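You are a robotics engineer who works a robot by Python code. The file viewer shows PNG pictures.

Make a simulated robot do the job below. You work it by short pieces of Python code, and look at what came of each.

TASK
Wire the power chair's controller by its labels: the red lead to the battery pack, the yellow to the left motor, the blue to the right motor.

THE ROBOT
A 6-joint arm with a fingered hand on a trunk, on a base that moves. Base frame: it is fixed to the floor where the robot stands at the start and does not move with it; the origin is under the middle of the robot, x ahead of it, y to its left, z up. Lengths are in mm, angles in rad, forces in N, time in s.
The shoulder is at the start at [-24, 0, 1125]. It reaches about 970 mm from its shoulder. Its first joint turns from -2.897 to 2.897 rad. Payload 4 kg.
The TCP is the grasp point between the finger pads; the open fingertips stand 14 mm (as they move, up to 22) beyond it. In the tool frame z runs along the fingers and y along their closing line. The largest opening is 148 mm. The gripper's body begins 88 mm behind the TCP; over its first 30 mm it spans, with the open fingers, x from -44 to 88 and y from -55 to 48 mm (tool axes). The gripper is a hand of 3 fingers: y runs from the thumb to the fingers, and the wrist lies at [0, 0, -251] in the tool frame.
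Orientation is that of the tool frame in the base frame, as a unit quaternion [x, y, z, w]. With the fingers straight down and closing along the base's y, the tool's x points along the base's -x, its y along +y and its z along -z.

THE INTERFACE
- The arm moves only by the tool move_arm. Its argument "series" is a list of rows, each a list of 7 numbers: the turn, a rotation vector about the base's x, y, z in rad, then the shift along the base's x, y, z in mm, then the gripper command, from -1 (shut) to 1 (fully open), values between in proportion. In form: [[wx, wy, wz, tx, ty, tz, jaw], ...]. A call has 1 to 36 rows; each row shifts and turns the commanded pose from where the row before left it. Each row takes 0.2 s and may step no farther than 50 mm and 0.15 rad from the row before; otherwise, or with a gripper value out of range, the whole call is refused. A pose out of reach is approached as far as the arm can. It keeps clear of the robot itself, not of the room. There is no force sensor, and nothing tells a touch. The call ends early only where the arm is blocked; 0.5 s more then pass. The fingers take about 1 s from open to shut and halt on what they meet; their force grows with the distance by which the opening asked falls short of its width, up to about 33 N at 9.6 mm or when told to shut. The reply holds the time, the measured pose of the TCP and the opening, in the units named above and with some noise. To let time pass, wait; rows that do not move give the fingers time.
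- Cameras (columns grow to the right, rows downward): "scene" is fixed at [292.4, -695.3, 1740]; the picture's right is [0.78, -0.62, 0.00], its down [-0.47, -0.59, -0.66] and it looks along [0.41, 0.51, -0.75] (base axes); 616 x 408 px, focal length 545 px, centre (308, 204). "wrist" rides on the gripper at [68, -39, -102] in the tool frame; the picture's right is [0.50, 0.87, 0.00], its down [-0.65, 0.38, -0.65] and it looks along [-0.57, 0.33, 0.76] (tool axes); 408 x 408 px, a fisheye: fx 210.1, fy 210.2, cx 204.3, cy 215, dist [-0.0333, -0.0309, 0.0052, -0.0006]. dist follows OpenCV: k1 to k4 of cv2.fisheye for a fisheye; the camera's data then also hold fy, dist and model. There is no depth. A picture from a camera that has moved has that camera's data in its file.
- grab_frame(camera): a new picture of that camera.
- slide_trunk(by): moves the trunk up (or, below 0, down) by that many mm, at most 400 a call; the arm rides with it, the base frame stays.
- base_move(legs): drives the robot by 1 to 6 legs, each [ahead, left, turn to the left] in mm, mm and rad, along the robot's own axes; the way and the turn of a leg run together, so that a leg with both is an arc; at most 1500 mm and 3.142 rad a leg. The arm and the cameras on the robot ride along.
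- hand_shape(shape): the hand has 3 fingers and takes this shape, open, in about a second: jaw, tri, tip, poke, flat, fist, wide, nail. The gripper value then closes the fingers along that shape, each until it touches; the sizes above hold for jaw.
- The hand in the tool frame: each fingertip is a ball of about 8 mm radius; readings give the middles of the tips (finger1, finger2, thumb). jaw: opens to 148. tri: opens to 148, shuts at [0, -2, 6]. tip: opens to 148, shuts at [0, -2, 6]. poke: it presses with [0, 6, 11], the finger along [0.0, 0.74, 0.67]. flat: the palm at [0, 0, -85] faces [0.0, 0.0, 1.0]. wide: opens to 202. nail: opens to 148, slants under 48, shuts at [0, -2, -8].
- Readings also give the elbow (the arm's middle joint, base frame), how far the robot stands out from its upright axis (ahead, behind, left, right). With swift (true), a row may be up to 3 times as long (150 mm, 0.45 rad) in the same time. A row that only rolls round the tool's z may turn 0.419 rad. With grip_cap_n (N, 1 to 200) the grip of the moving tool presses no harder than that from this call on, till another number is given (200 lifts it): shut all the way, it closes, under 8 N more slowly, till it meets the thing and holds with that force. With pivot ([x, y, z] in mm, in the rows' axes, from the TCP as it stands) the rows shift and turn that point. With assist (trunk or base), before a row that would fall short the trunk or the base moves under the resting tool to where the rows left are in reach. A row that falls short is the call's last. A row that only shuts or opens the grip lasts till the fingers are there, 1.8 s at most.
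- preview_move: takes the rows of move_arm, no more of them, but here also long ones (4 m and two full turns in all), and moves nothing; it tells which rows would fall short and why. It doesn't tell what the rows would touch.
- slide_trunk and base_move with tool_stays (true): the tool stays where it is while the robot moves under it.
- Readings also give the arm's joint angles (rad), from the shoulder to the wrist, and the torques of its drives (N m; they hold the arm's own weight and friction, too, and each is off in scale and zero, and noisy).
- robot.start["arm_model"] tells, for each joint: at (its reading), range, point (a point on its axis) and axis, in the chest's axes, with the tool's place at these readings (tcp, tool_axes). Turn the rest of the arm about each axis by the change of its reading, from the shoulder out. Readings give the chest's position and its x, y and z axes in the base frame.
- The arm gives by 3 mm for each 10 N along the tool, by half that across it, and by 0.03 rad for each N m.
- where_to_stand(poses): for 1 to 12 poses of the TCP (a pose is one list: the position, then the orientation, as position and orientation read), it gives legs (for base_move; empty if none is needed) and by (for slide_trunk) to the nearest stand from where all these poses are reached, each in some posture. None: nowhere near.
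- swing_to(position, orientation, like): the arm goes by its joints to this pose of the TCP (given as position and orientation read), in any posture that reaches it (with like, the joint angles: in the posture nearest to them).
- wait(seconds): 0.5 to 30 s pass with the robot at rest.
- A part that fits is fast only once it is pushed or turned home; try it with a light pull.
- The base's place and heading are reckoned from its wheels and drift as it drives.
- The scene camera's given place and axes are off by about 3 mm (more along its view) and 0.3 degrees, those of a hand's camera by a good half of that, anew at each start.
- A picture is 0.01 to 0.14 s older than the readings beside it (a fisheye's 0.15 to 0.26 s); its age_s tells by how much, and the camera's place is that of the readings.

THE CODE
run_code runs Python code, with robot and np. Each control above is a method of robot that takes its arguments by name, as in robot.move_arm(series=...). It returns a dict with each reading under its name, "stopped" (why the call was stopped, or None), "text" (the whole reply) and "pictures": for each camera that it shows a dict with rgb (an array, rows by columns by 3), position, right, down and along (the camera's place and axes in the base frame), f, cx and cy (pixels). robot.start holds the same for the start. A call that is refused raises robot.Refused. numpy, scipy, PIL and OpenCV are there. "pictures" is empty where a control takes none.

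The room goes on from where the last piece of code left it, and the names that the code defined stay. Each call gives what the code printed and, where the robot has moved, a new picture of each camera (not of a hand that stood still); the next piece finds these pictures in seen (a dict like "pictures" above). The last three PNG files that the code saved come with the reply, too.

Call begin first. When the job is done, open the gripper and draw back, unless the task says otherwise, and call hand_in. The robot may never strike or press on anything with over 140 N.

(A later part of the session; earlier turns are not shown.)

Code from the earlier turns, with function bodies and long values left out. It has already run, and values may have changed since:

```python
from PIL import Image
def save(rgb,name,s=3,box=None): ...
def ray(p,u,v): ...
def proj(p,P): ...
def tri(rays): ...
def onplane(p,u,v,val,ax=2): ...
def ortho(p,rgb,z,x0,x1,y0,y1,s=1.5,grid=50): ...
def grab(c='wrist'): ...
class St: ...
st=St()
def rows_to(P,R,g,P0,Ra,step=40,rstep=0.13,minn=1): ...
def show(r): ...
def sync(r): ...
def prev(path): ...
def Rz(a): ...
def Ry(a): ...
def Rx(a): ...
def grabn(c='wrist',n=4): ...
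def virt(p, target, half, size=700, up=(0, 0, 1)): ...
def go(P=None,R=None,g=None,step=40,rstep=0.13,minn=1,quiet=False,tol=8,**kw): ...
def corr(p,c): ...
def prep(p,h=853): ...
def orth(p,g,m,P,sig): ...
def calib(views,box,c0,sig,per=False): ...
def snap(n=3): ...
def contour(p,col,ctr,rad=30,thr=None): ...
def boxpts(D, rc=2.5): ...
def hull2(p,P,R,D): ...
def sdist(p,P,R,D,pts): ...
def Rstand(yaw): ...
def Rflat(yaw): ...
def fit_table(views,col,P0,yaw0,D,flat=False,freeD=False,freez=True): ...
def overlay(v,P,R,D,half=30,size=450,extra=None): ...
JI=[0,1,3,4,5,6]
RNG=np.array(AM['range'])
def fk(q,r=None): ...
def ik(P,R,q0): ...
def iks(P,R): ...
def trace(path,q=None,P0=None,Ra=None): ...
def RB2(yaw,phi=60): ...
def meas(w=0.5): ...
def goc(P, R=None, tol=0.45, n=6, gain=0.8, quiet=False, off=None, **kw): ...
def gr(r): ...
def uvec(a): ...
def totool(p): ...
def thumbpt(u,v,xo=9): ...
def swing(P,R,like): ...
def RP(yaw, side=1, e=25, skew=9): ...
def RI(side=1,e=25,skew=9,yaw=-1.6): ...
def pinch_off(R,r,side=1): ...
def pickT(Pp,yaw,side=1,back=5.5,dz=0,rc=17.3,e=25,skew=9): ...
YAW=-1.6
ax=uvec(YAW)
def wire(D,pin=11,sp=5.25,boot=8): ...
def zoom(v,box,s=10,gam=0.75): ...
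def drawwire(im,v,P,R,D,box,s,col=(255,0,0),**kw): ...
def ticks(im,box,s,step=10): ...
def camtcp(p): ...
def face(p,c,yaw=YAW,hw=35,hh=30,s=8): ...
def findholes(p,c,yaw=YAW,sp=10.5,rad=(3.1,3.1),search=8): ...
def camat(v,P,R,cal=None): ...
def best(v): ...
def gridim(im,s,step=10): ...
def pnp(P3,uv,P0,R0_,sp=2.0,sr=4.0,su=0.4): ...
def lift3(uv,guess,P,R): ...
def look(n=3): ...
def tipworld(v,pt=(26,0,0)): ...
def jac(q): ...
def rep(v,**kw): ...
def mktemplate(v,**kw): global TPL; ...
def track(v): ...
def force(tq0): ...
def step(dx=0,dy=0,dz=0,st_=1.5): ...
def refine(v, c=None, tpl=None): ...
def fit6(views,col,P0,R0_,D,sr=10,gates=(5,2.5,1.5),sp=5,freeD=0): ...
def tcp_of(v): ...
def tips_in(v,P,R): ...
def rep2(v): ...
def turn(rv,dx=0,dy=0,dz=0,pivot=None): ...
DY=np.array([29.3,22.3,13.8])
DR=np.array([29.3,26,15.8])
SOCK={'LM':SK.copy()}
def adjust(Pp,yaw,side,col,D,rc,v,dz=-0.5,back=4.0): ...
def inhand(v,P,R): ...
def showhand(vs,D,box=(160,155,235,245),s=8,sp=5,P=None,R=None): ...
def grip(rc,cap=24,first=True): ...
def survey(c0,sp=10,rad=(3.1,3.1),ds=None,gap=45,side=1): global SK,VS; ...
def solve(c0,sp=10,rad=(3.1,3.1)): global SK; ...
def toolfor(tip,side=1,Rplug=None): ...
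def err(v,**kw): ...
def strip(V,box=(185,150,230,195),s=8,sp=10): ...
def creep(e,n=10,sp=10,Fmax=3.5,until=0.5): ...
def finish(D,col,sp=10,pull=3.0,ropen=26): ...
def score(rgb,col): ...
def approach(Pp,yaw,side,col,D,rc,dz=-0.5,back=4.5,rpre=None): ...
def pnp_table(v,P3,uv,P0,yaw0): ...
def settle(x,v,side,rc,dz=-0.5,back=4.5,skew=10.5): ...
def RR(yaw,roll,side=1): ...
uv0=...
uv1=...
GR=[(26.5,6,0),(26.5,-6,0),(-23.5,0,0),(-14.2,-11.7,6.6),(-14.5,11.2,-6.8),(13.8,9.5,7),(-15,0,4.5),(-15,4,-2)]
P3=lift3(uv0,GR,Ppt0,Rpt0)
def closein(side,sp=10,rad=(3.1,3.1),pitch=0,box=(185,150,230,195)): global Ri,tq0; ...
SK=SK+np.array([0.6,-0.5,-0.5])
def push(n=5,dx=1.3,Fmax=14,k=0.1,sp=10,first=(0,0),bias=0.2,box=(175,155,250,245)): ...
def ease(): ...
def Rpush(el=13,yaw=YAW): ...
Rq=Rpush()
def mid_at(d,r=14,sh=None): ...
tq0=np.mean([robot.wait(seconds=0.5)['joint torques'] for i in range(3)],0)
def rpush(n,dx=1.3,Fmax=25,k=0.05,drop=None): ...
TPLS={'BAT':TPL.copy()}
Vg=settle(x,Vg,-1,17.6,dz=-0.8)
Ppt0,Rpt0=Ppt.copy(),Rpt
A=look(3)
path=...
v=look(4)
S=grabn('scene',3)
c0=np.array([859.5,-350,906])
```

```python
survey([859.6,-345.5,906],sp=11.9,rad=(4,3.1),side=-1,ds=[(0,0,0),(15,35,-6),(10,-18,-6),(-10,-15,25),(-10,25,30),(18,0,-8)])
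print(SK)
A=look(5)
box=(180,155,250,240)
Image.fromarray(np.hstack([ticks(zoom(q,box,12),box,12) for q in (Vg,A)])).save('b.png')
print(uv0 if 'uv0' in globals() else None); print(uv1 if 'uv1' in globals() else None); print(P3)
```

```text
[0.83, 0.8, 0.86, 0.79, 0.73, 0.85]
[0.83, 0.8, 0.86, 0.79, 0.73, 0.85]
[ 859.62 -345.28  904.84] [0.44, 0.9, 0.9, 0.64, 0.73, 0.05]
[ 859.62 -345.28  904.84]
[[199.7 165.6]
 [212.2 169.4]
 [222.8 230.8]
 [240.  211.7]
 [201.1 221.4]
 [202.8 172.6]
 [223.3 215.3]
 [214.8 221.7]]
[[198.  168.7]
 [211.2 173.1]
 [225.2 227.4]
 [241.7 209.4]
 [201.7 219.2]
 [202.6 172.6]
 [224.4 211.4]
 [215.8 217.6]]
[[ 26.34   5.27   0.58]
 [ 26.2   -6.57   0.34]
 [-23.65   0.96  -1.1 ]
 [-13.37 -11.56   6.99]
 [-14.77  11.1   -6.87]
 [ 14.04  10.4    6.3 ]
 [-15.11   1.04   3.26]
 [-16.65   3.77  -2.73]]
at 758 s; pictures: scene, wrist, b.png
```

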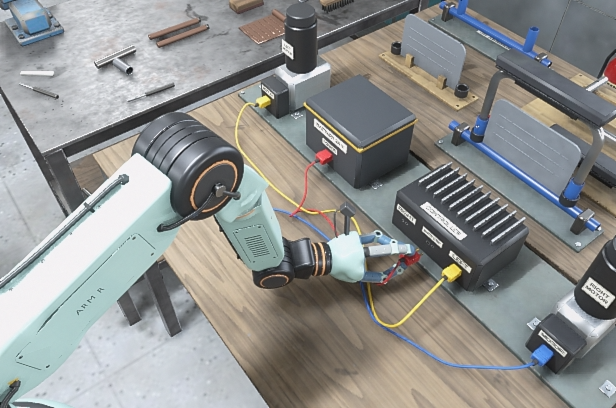

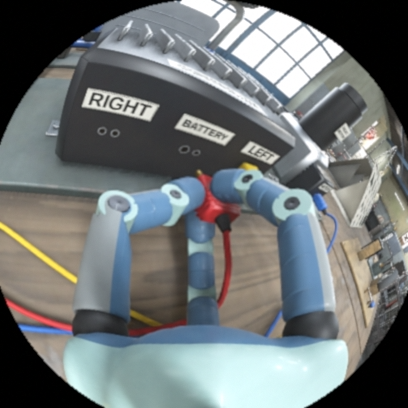

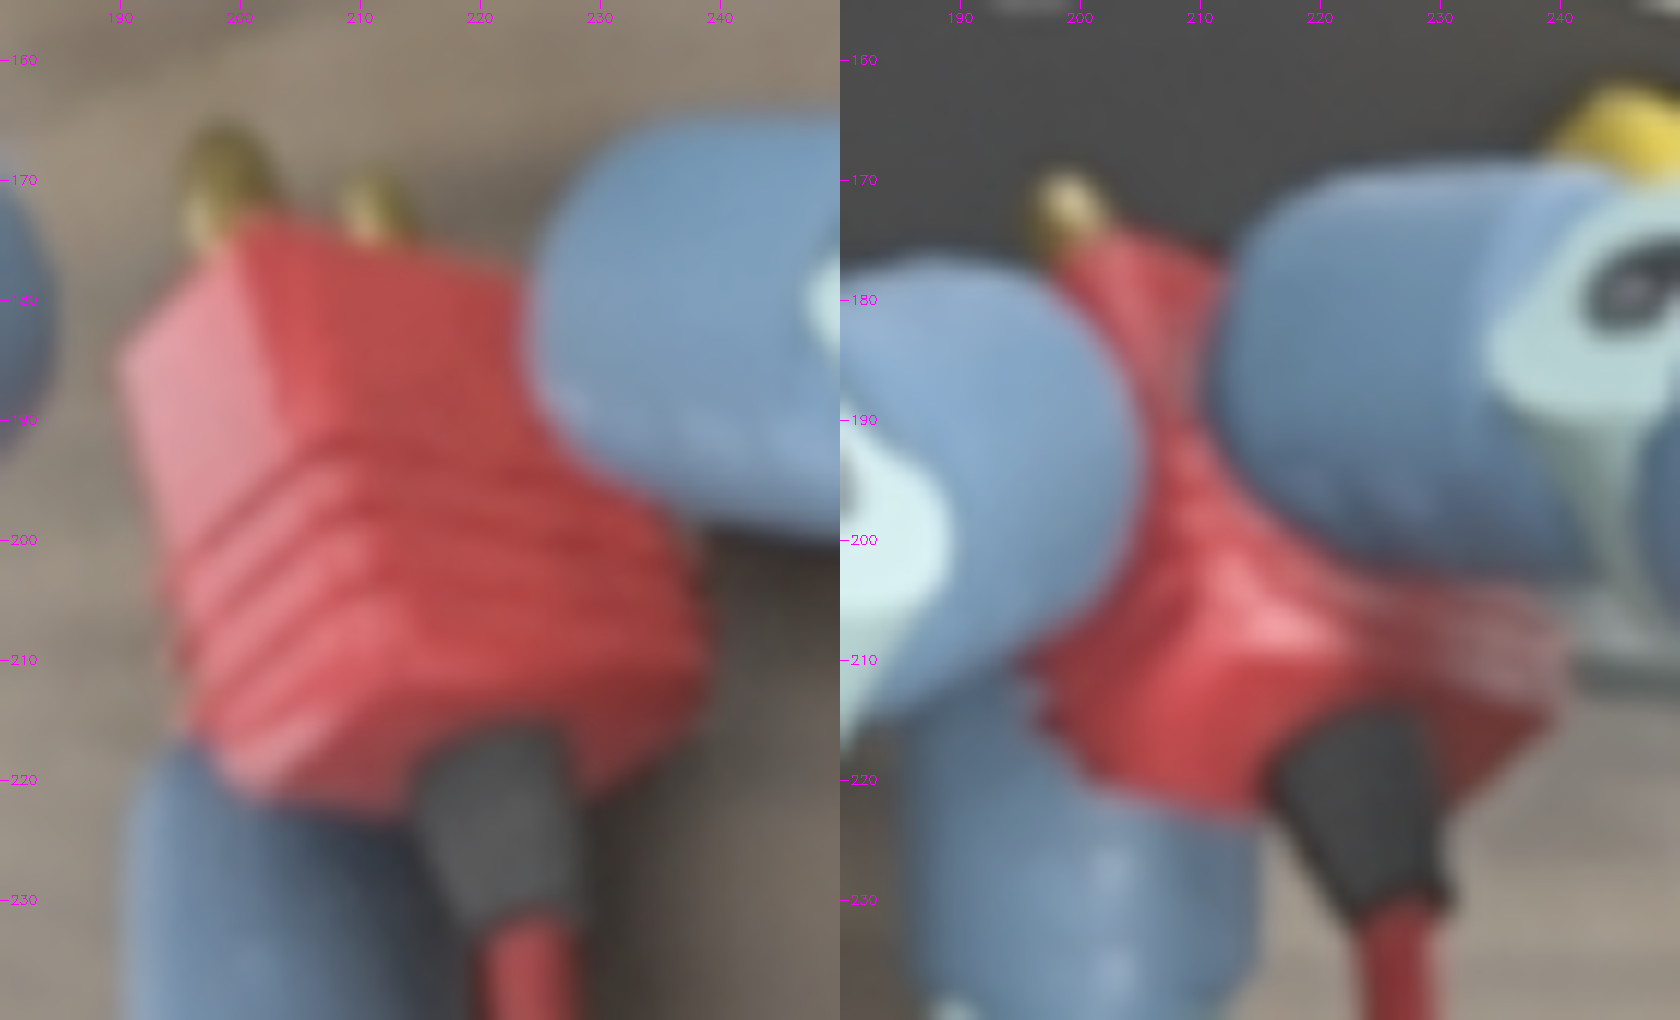

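```python
uv0=np.array([(198.7,165.5),(211.3,169.3),(224,231.2),(239.2,212),(200.5,221.7),(201.7,172.3),(223.5,214.8),(214.2,221)])
uv1=np.array([(198.2,169.3),(211,174.3),(226,229.8),(240.7,211.8),(201,220.8),(202.7,174),(225.5,213.3),(215.7,219.8)])
P3=lift3(uv0,GR,Ppt0,Rpt0); print(P3)
Ppt,Rpt=pnp(P3,uv1,Ppt0,Rpt0,sp=1.5,sr=7); TIP=P3[:2].mean(0)-[0.6,0,0]; print(TIP,Ppt)
for pitch in (0,2,3,4):
    T,Ri=toolfor(SK-ax*12,-1,Rz(YAW)*Ry(pitch)); print(pitch,Ri.apply([0,0,1]).round(3),(Ri.apply([0,0,-251])+T).round(), (T+Ri.apply([-45,28,-50])).round())
```

```text
[[ 26.82   5.35   1.08]
 [ 26.7   -6.5    0.83]
 [-23.86   0.55  -0.8 ]
 [-13.36 -11.2    6.53]
 [-14.51  11.35  -6.94]
 [ 14.42  10.56   6.56]
 [-14.8    0.97   3.53]
 [-15.91   4.08  -2.65]]
pnp dP [-0.01  0.49 -0.82] drot in plug axes [ 3.    7.32 -3.83] res 0.76
[26.16 -0.57  0.96] [1.24 7.16 8.07]
0 [ 0.92 -0.39 -0.03] [ 586. -235.  909.] [ 757. -343.  861.]
2 [ 0.92 -0.39 -0.06] [ 586. -235.  919.] [ 756. -343.  864.]
3 [ 0.92 -0.39 -0.08] [ 587. -235.  923.] [ 755. -343.  866.]
4 [ 0.92 -0.39 -0.09] [ 587. -235.  928.] [ 755. -343.  867.]
at 758 s; pictures: none, as the robot has not moved
```

```python
e=closein(-1,sp=11.9,rad=(4,3.1),pitch=4,box=(180,150,225,195)); print(e)
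```

```text
[ 816.69 -333.97  904.51] tool z [ 0.92 -0.39 -0.09] wrist [ 586.98 -235.5   927.78] every row is in reach
(array([ 859.61, -345.34,  904.78]), 0.851825475692749)
err(gap,left,up) [13.32 -0.41 -0.8 ] m 1.0 lag [-1.59  1.57  0.99] tq [-1.62, -24.14, 0.51, -2.95, -0.28, 1.28, 0.06] w 16.0
err(gap,left,up) [8.92 0.48 1.14] m 1.0 lag [-1.5   1.12  0.43] tq [-1.8, -24.26, 0.25, -2.88, -0.27, 1.29, 0.06] w 16.0
err(gap,left,up) [ 6.92  0.03 -1.16] m 0.99 lag [-3.33  0.3   1.11] tq [-1.65, -23.99, 0.04, -3.03, -0.28, 1.33, 0.08] w 16.0
err(gap,left,up) [3.75 0.24 0.96] m 1.0 lag [-1.65 -1.36  1.14] tq [-1.53, -24.74, 0.5, -3.16, -0.3, 1.28, 0.06] w 16.0
[3.75 0.24 0.96]
at 765 s; pictures: scene, wrist, a.png
```

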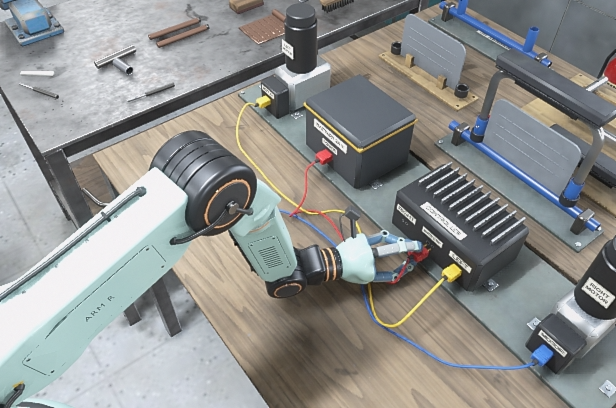

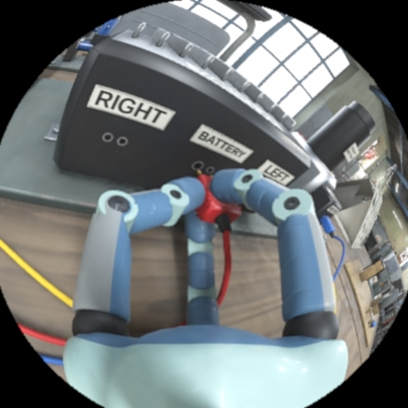

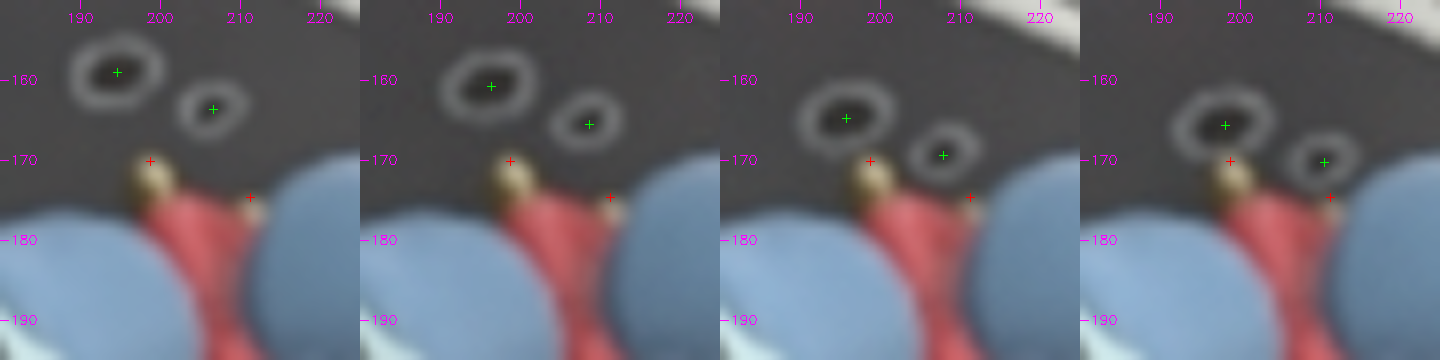

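```python
def creep2(e,n=10,sp=10,Fmax=3.5,until=0.5,up=0.5,box=(188,158,222,188)):
    V=[]
    for i in range(n):
        if e[0]>until: d=(0.5*e[1],0.5*(e[2]+up))
        else:
            F=force(tq0); d=(np.clip(-F[1]*0.15,-.3,.3),np.clip(-F[2]*0.15,-.3,.3))
        v=step(1.1,*d); e,m=err(v); V.append(v); F=force(tq0); print('err',e,'F',F,'w',st.r['width'])
        if F[0]>Fmax: break
    strip(V[-10:],sp=sp,box=box,s=11); return e
e=creep2(e,n=9,sp=11.9,Fmax=4)
```

```text
err [ 2.94 -0.03  0.77] F [ 0.91 -0.38 -0.11] w 16.0
err [2.29 0.38 0.72] F [-0.28  0.09  0.07] w 16.0
err [ 0.76 -0.35 -0.53] F [-0.46  0.05 -0.06] w 16.0
err [-0.29  0.5   0.75] F [ 0.55 -0.4   0.11] w 16.0
err [-1.02 -0.25  0.47] F [ 0.19 -0.22 -0.15] w 16.0
err [-2.24 -0.17 -0.12] F [ 1.57  0.05 -2.7 ] w 16.0
err [-3.3  -0.08 -0.81] F [ 2.61  0.02 -0.3 ] w 15.9
err [-3.77 -0.48 -1.17] F [ 3.72 -0.61 -0.03] w 16.0
err [-4.67 -0.31 -0.96] F [ 4.91 -0.86 -0.21] w 16.0
at 773 s; pictures: scene, wrist, a.png
```

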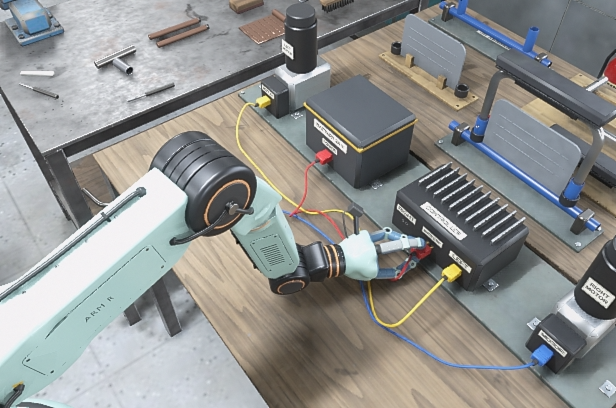

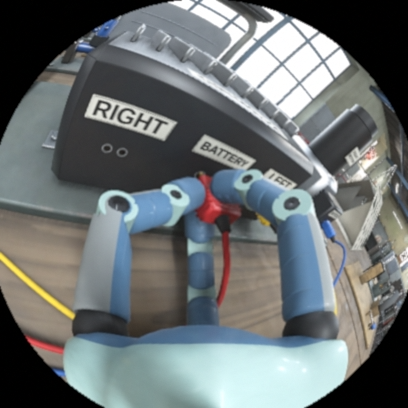

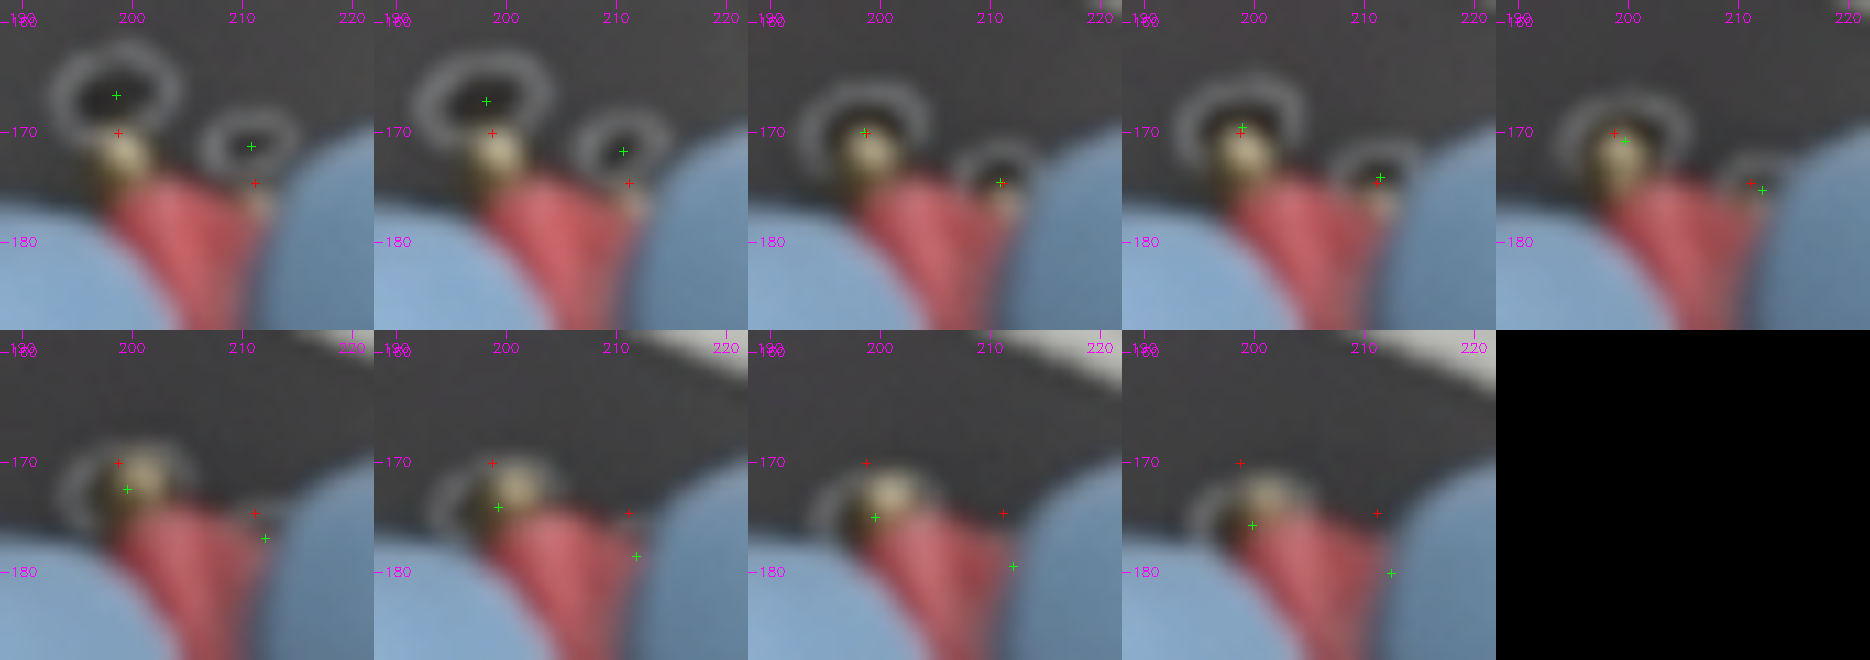

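```python
V=push(9,sp=11.9,bias=-0.3,k=0.2,Fmax=15,first=(-0.3,0))
ims=[gridim(face(refine(q),SK,hw=20,hh=20,s=9),9,5) for q in V[-10:]]
while len(ims)%5: ims.append(ims[0]*0)
Image.fromarray(np.vstack([np.hstack(ims[i:i+5]) for i in range(0,len(ims),5)])).save('b.png')
```

```text
tcp-SK [-26.62  11.32   1.15] hole px [206.81 178.68] F [ 4.87 -1.27  0.01] w 16.0
tcp-SK [-25.28  10.89   0.99] hole px [206.95 179.71] F [ 4.27 -1.13  0.2 ] w 16.0
tcp-SK [-24.82  10.98   0.98] hole px [207.22 180.19] F [ 6.42 -1.88  0.1 ] w 16.0
tcp-SK [-23.88  11.36   0.91] hole px [208.   181.21] F [ 9.26 -2.1  -0.01] w 16.3
tcp-SK [-23.54  11.73   0.96] hole px [208.47 181.73] F [11.57 -2.31 -0.29] w 16.3
tcp-SK [-22.89  11.58   0.79] hole px [208.69 182.19] F [11.57 -3.29 -0.3 ] w 16.3
tcp-SK [-22.44  11.65   0.75] hole px [208.96 182.64] F [14.08 -3.73 -0.6 ] w 16.4
tcp-SK [-21.37  12.08   0.99] hole px [209.6 184.1] F [15.57 -3.7   0.57] w 16.6
at 780 s; pictures: scene, wrist, a.png, b.png
```

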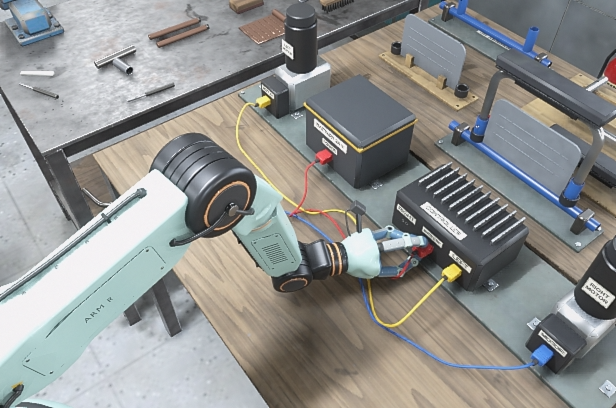

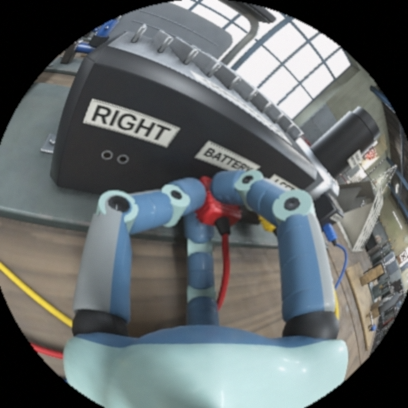

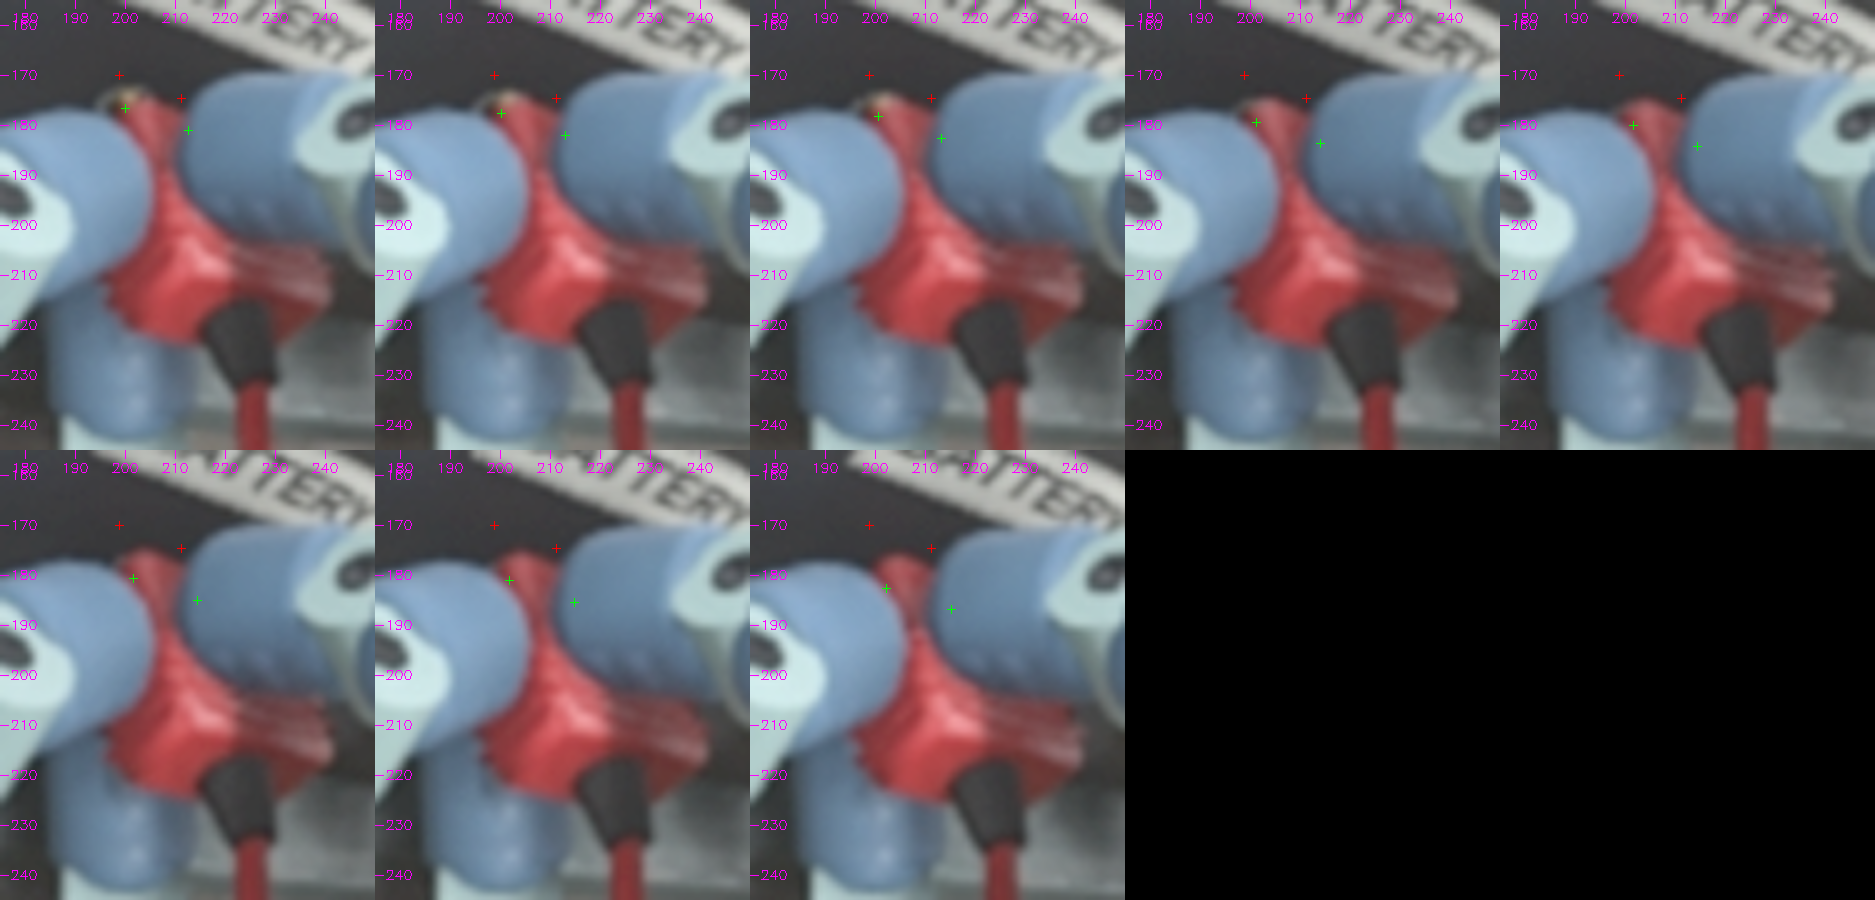

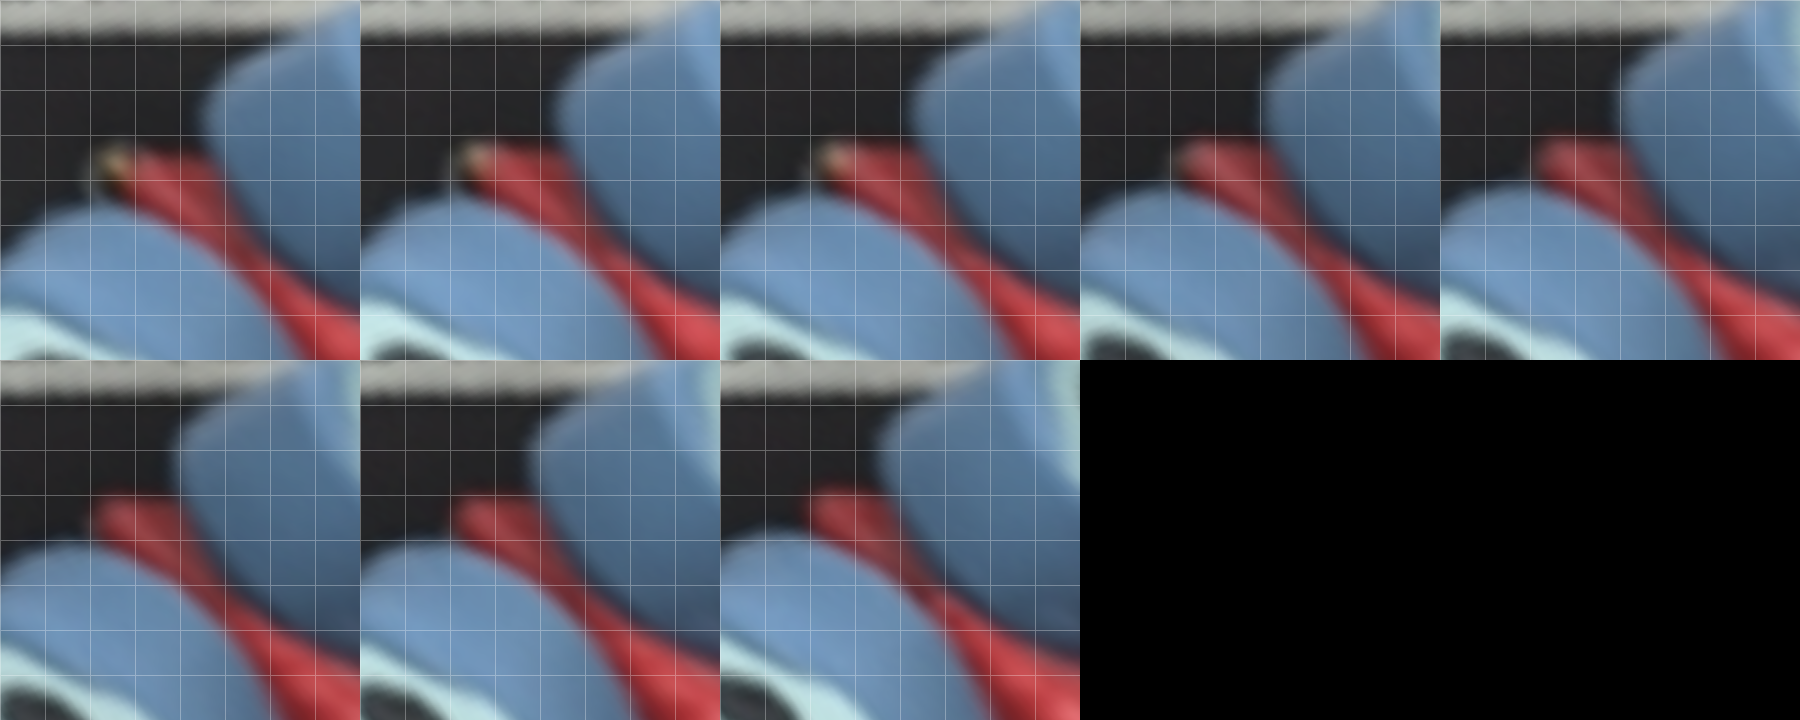

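```python
def faces(V,name='b.png',hw=20):
    ims=[gridim(face(q if 'shift' in q else refine(q),SK,hw=hw,hh=hw,s=9),9,5) for q in V[-10:]]
    while len(ims)>5 and len(ims)%5: ims.append(ims[0]*0)
    Image.fromarray(np.vstack([np.hstack(ims[i:i+5]) for i in range(0,len(ims),5)])).save(name)
V=push(4,sp=11.9,bias=-0.3,k=0.2,Fmax=18.5,first=(-0.3,0)); faces(V)
```

```text
tcp-SK [-20.35  12.22   0.71] hole px [210.35 184.95] F [15.68 -3.59  0.25] w 16.6
tcp-SK [-19.34  12.1    0.5 ] hole px [210.77 185.78] F [17.57 -3.2  -1.24] w 16.6
tcp-SK [-18.35  11.32   0.62] hole px [210.2  186.66] F [17.86 -4.3   0.06] w 16.6
tcp-SK [-18.15  11.34   0.9 ] hole px [210.06 187.12] F [20.28 -3.81  2.07] w 16.9
at 784 s; pictures: scene, wrist, a.png, b.png
```

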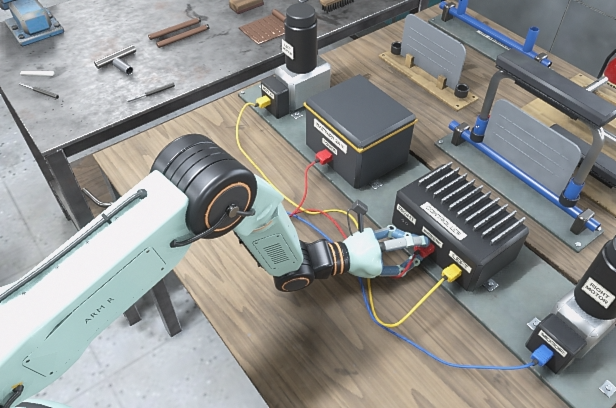

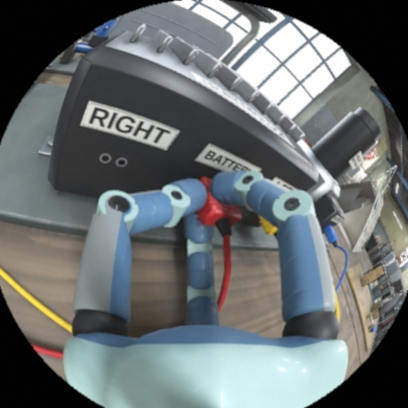

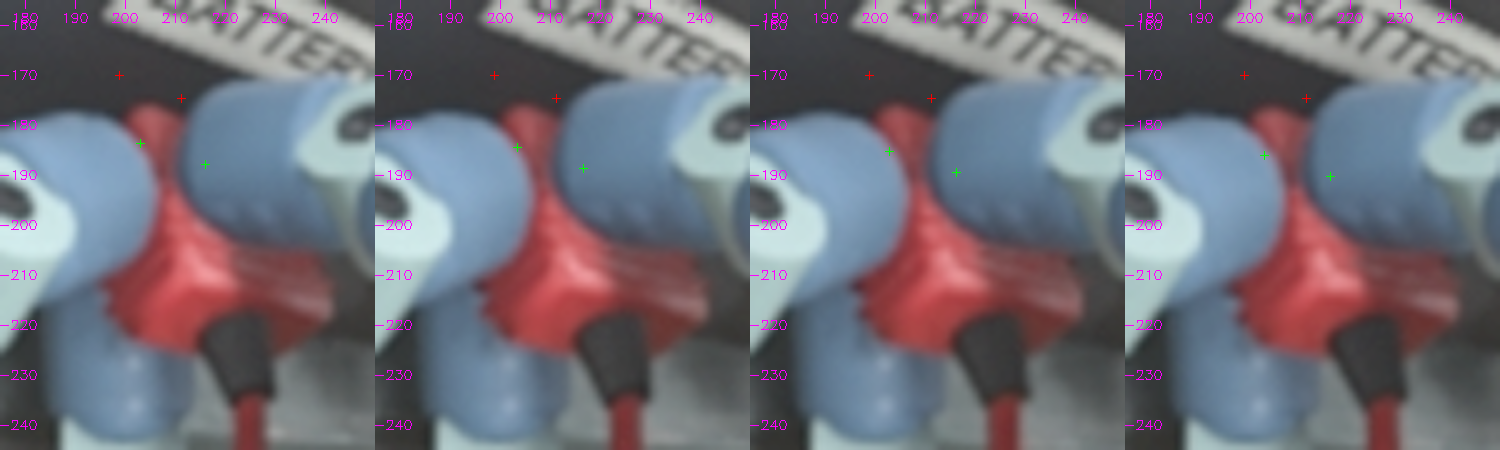

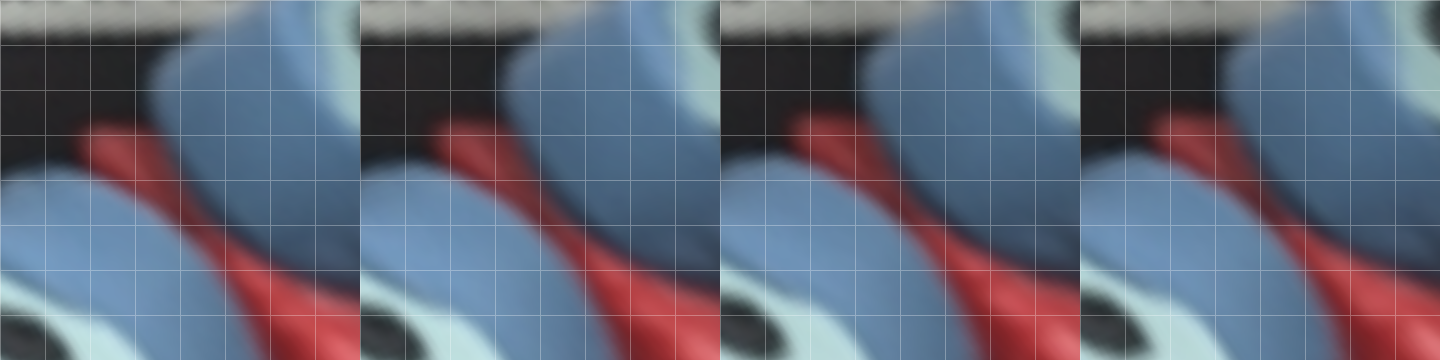

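```python
V=push(1,sp=11.9,bias=-0.3,k=0.2,Fmax=18.5,first=(-0.1,-0.3))
finish(DR,'r',sp=11.9)
```

```text
tcp-SK [-17.99  11.2    0.79] hole px [210.06 187.15] F [20.43 -3.72  0.88] w 16.9
tcp-SK [-18.51  10.73   0.76] hole px [209.39 186.41] F [ 8.21 -1.77  2.32] w 16.2
tcp-SK [-18.64  10.82   0.88] hole px [209.34 186.4 ] F [ 7.25 -0.84  2.76] w 16.2
tcp-SK [-18.77  10.67   0.79] hole px [209.21 186.14] F [ 3.95 -1.81  1.07] w 16.2
tcp-SK [-19.    10.46   0.61] hole px [209.05 185.66] F [ 1.82 -2.92 -0.18] w 16.1
tcp-SK [-19.25  10.45   0.65] hole px [208.91 185.43] F [-0.9  -2.38 -0.09] w 16.1
tcp-SK [-19.48  10.44   0.85] hole px [208.65 185.36] F [-2.47 -1.3   1.55] w 15.9
tcp-SK [-18.76  10.36   0.58] hole px [209.06 185.85] F [ 7.76 -3.57 -0.64] w 16.4
tcp-SK [-19.1   10.16   0.26] hole px [208.98 185.14] F [ 1.81 -3.47 -2.13] w 16.3
at 799 s; pictures: scene, wrist, a.png, b.png
```

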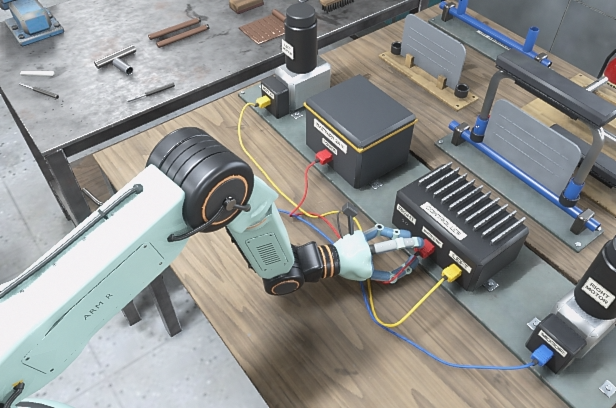

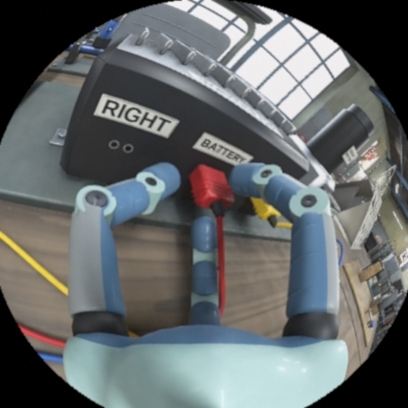

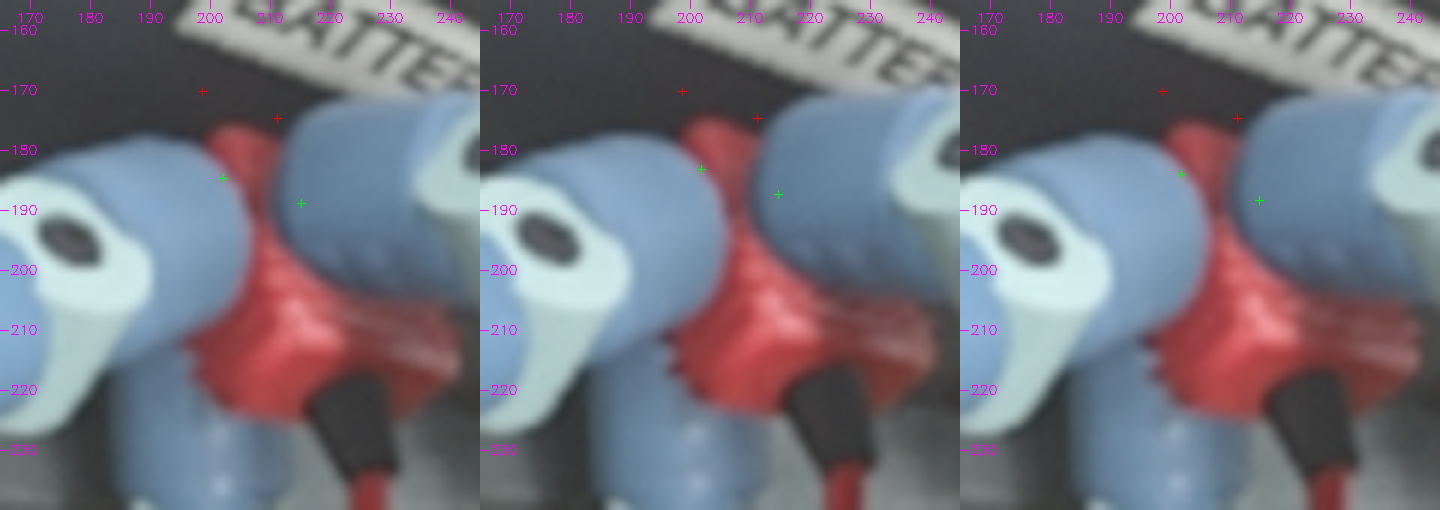

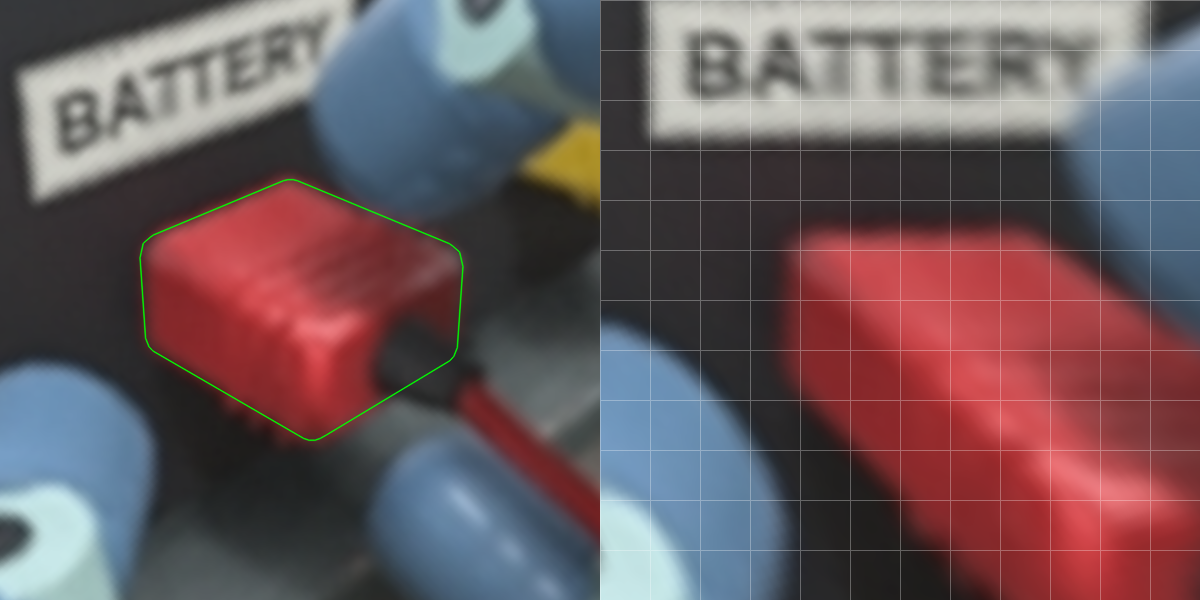

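```python
SOCK['B']=SK.copy(); TPLS['B']=TPL.copy()
P1=st.P-st.R.apply([0,0,1])*15+[0,12,3]
P2=P1+[0,10,90]; P3_=SK-ax*70+[0,0,90]
trace([(P1,st.R),(P2,st.R),(P3_,Rq),(SK-ax*60+[0,0,6],Rq),(SK-ax*35+[0,0,6],Rq)])
go(P1,step=5,quiet=True); go(P1+[0,4,35],step=7,quiet=True); v=look(2); save(v['rgb'],'a.png',2)
S=grabn('scene',3); save(S['rgb'],'b.png',5,(260,160,480,340))
```

```text
[ 810.4  -309.74  911.89] [-0.17  1.09  1.74 -2.54  1.3  -1.81] maxstep 0.01 
[ 810.4  -299.74 1001.89] [-0.19  0.87  1.85 -2.5   1.22 -1.88] maxstep 0.02 
[ 789.64 -343.32  994.84] [ 0.09  0.75  2.03 -3.22  1.08  0.03] maxstep 0.17 BAD
[ 799.64 -343.6   910.84] [ 0.09  0.98  1.9  -3.21  1.17  0.02] maxstep 0.02 BAD
[ 824.63 -344.3   910.84] [ 0.09  1.    1.81 -3.21  1.11  0.02] maxstep 0.01 BAD
at 803 s; pictures: scene, wrist, a.png, b.png
```

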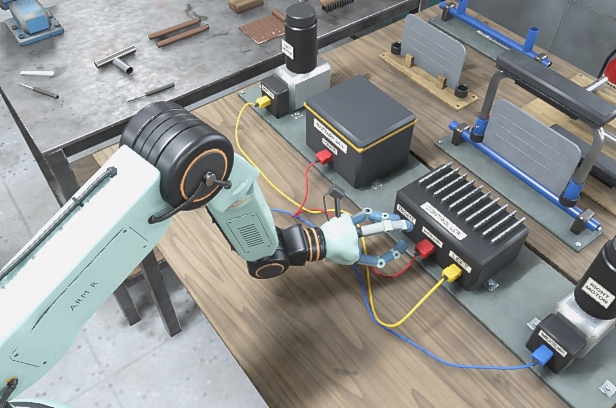

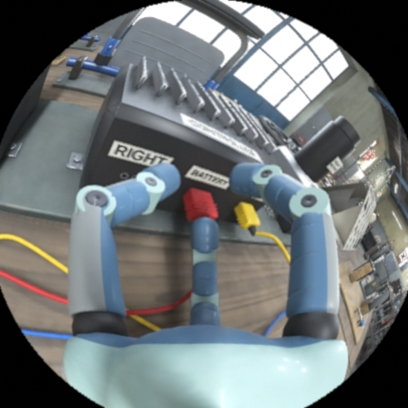

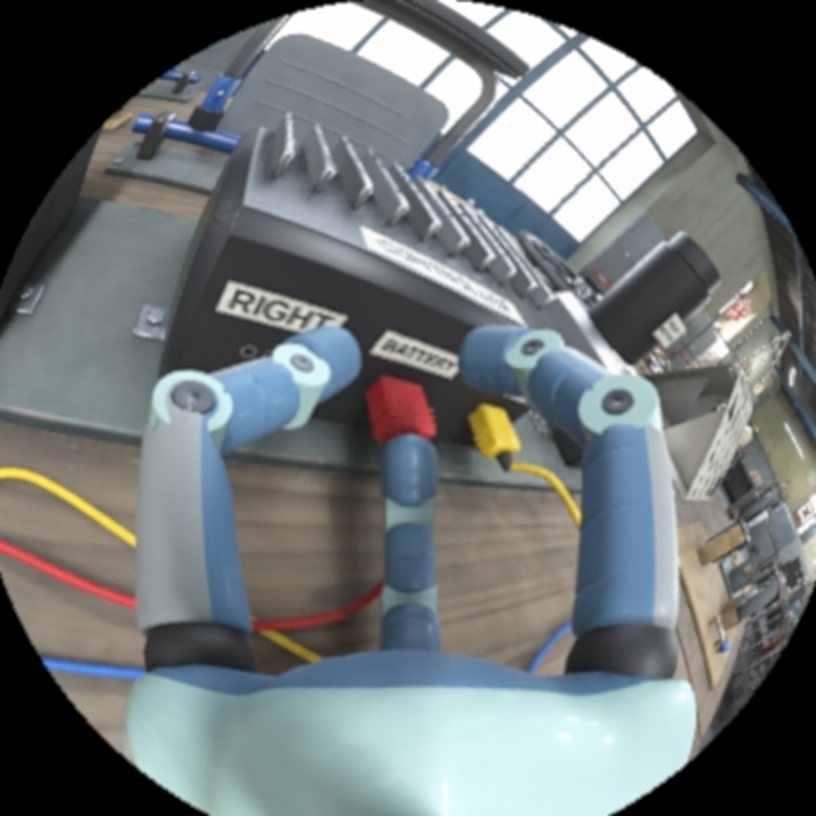

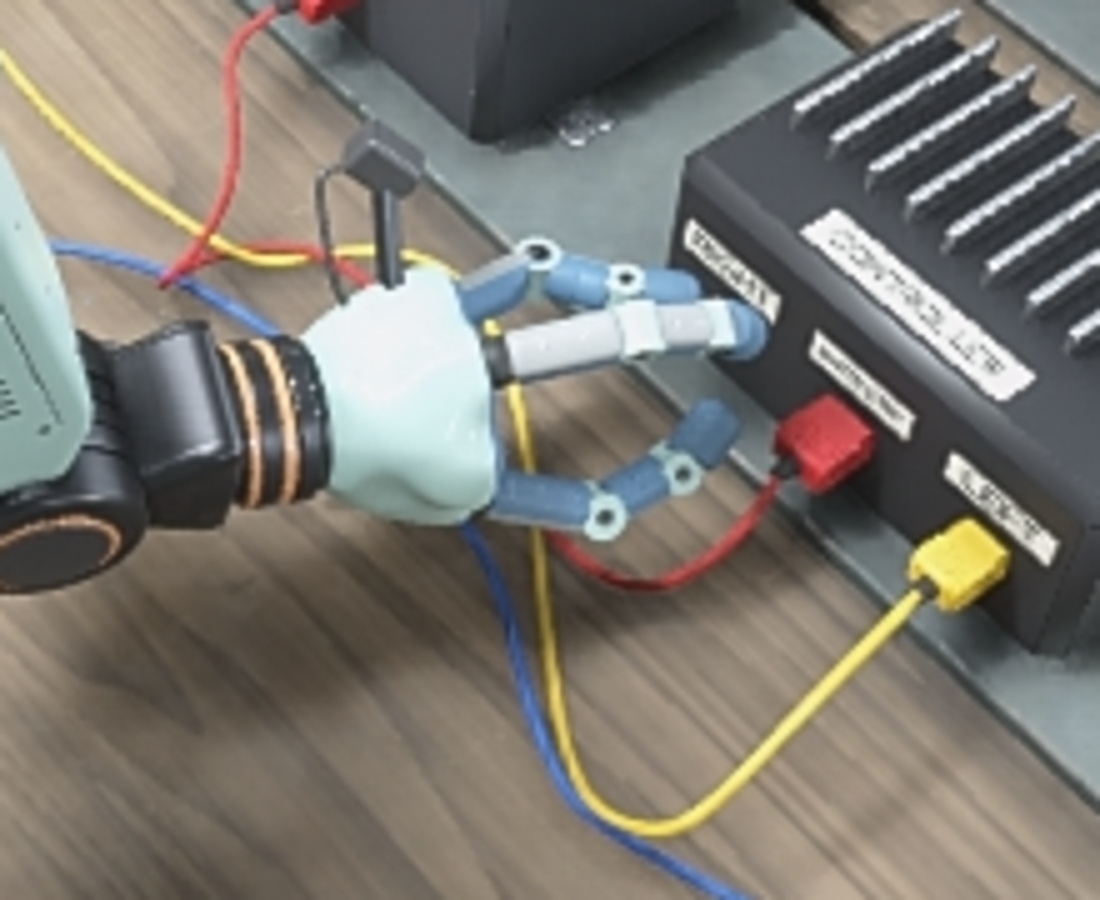

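```python
print(RNG[JI])
go(P2,step=15,quiet=True); go([740,-200,1090],step=30,quiet=True); v=look(3)
go([700,-40,1120],RR(330,0,-1),step=30,quiet=True); print(st.r['joint angles']); v2=look(3)
S=grabn('scene',6)
im=ortho(S,S['rgb'],855,430,900,-680,250,s=1.8)
Image.fromarray(im).save('a.png') if isinstance(im,np.ndarray) else im.save('a.png')
save(S['rgb'],'b.png',6,(160,150,420,320))
x,e_,k=fit_table([S],'b',np.array([568,65,862.5]),130,DY,freez=False); print(x,e_,k)
```

```text
[[-2.86  2.86]
 [-1.47  2.06]
 [ 0.03  2.57]
 [-2.86  2.86]
 [-2.01  2.01]
 [-3.    3.  ]]
[-0.744, 0.506, 0.0, 1.806, -1.623, 0.993, -0.862]
[575.76  57.   862.5  128.31  29.3   22.3   13.8 ] 0.6319603017381338 32
at 810 s; pictures: scene, wrist, a.png, b.png
```

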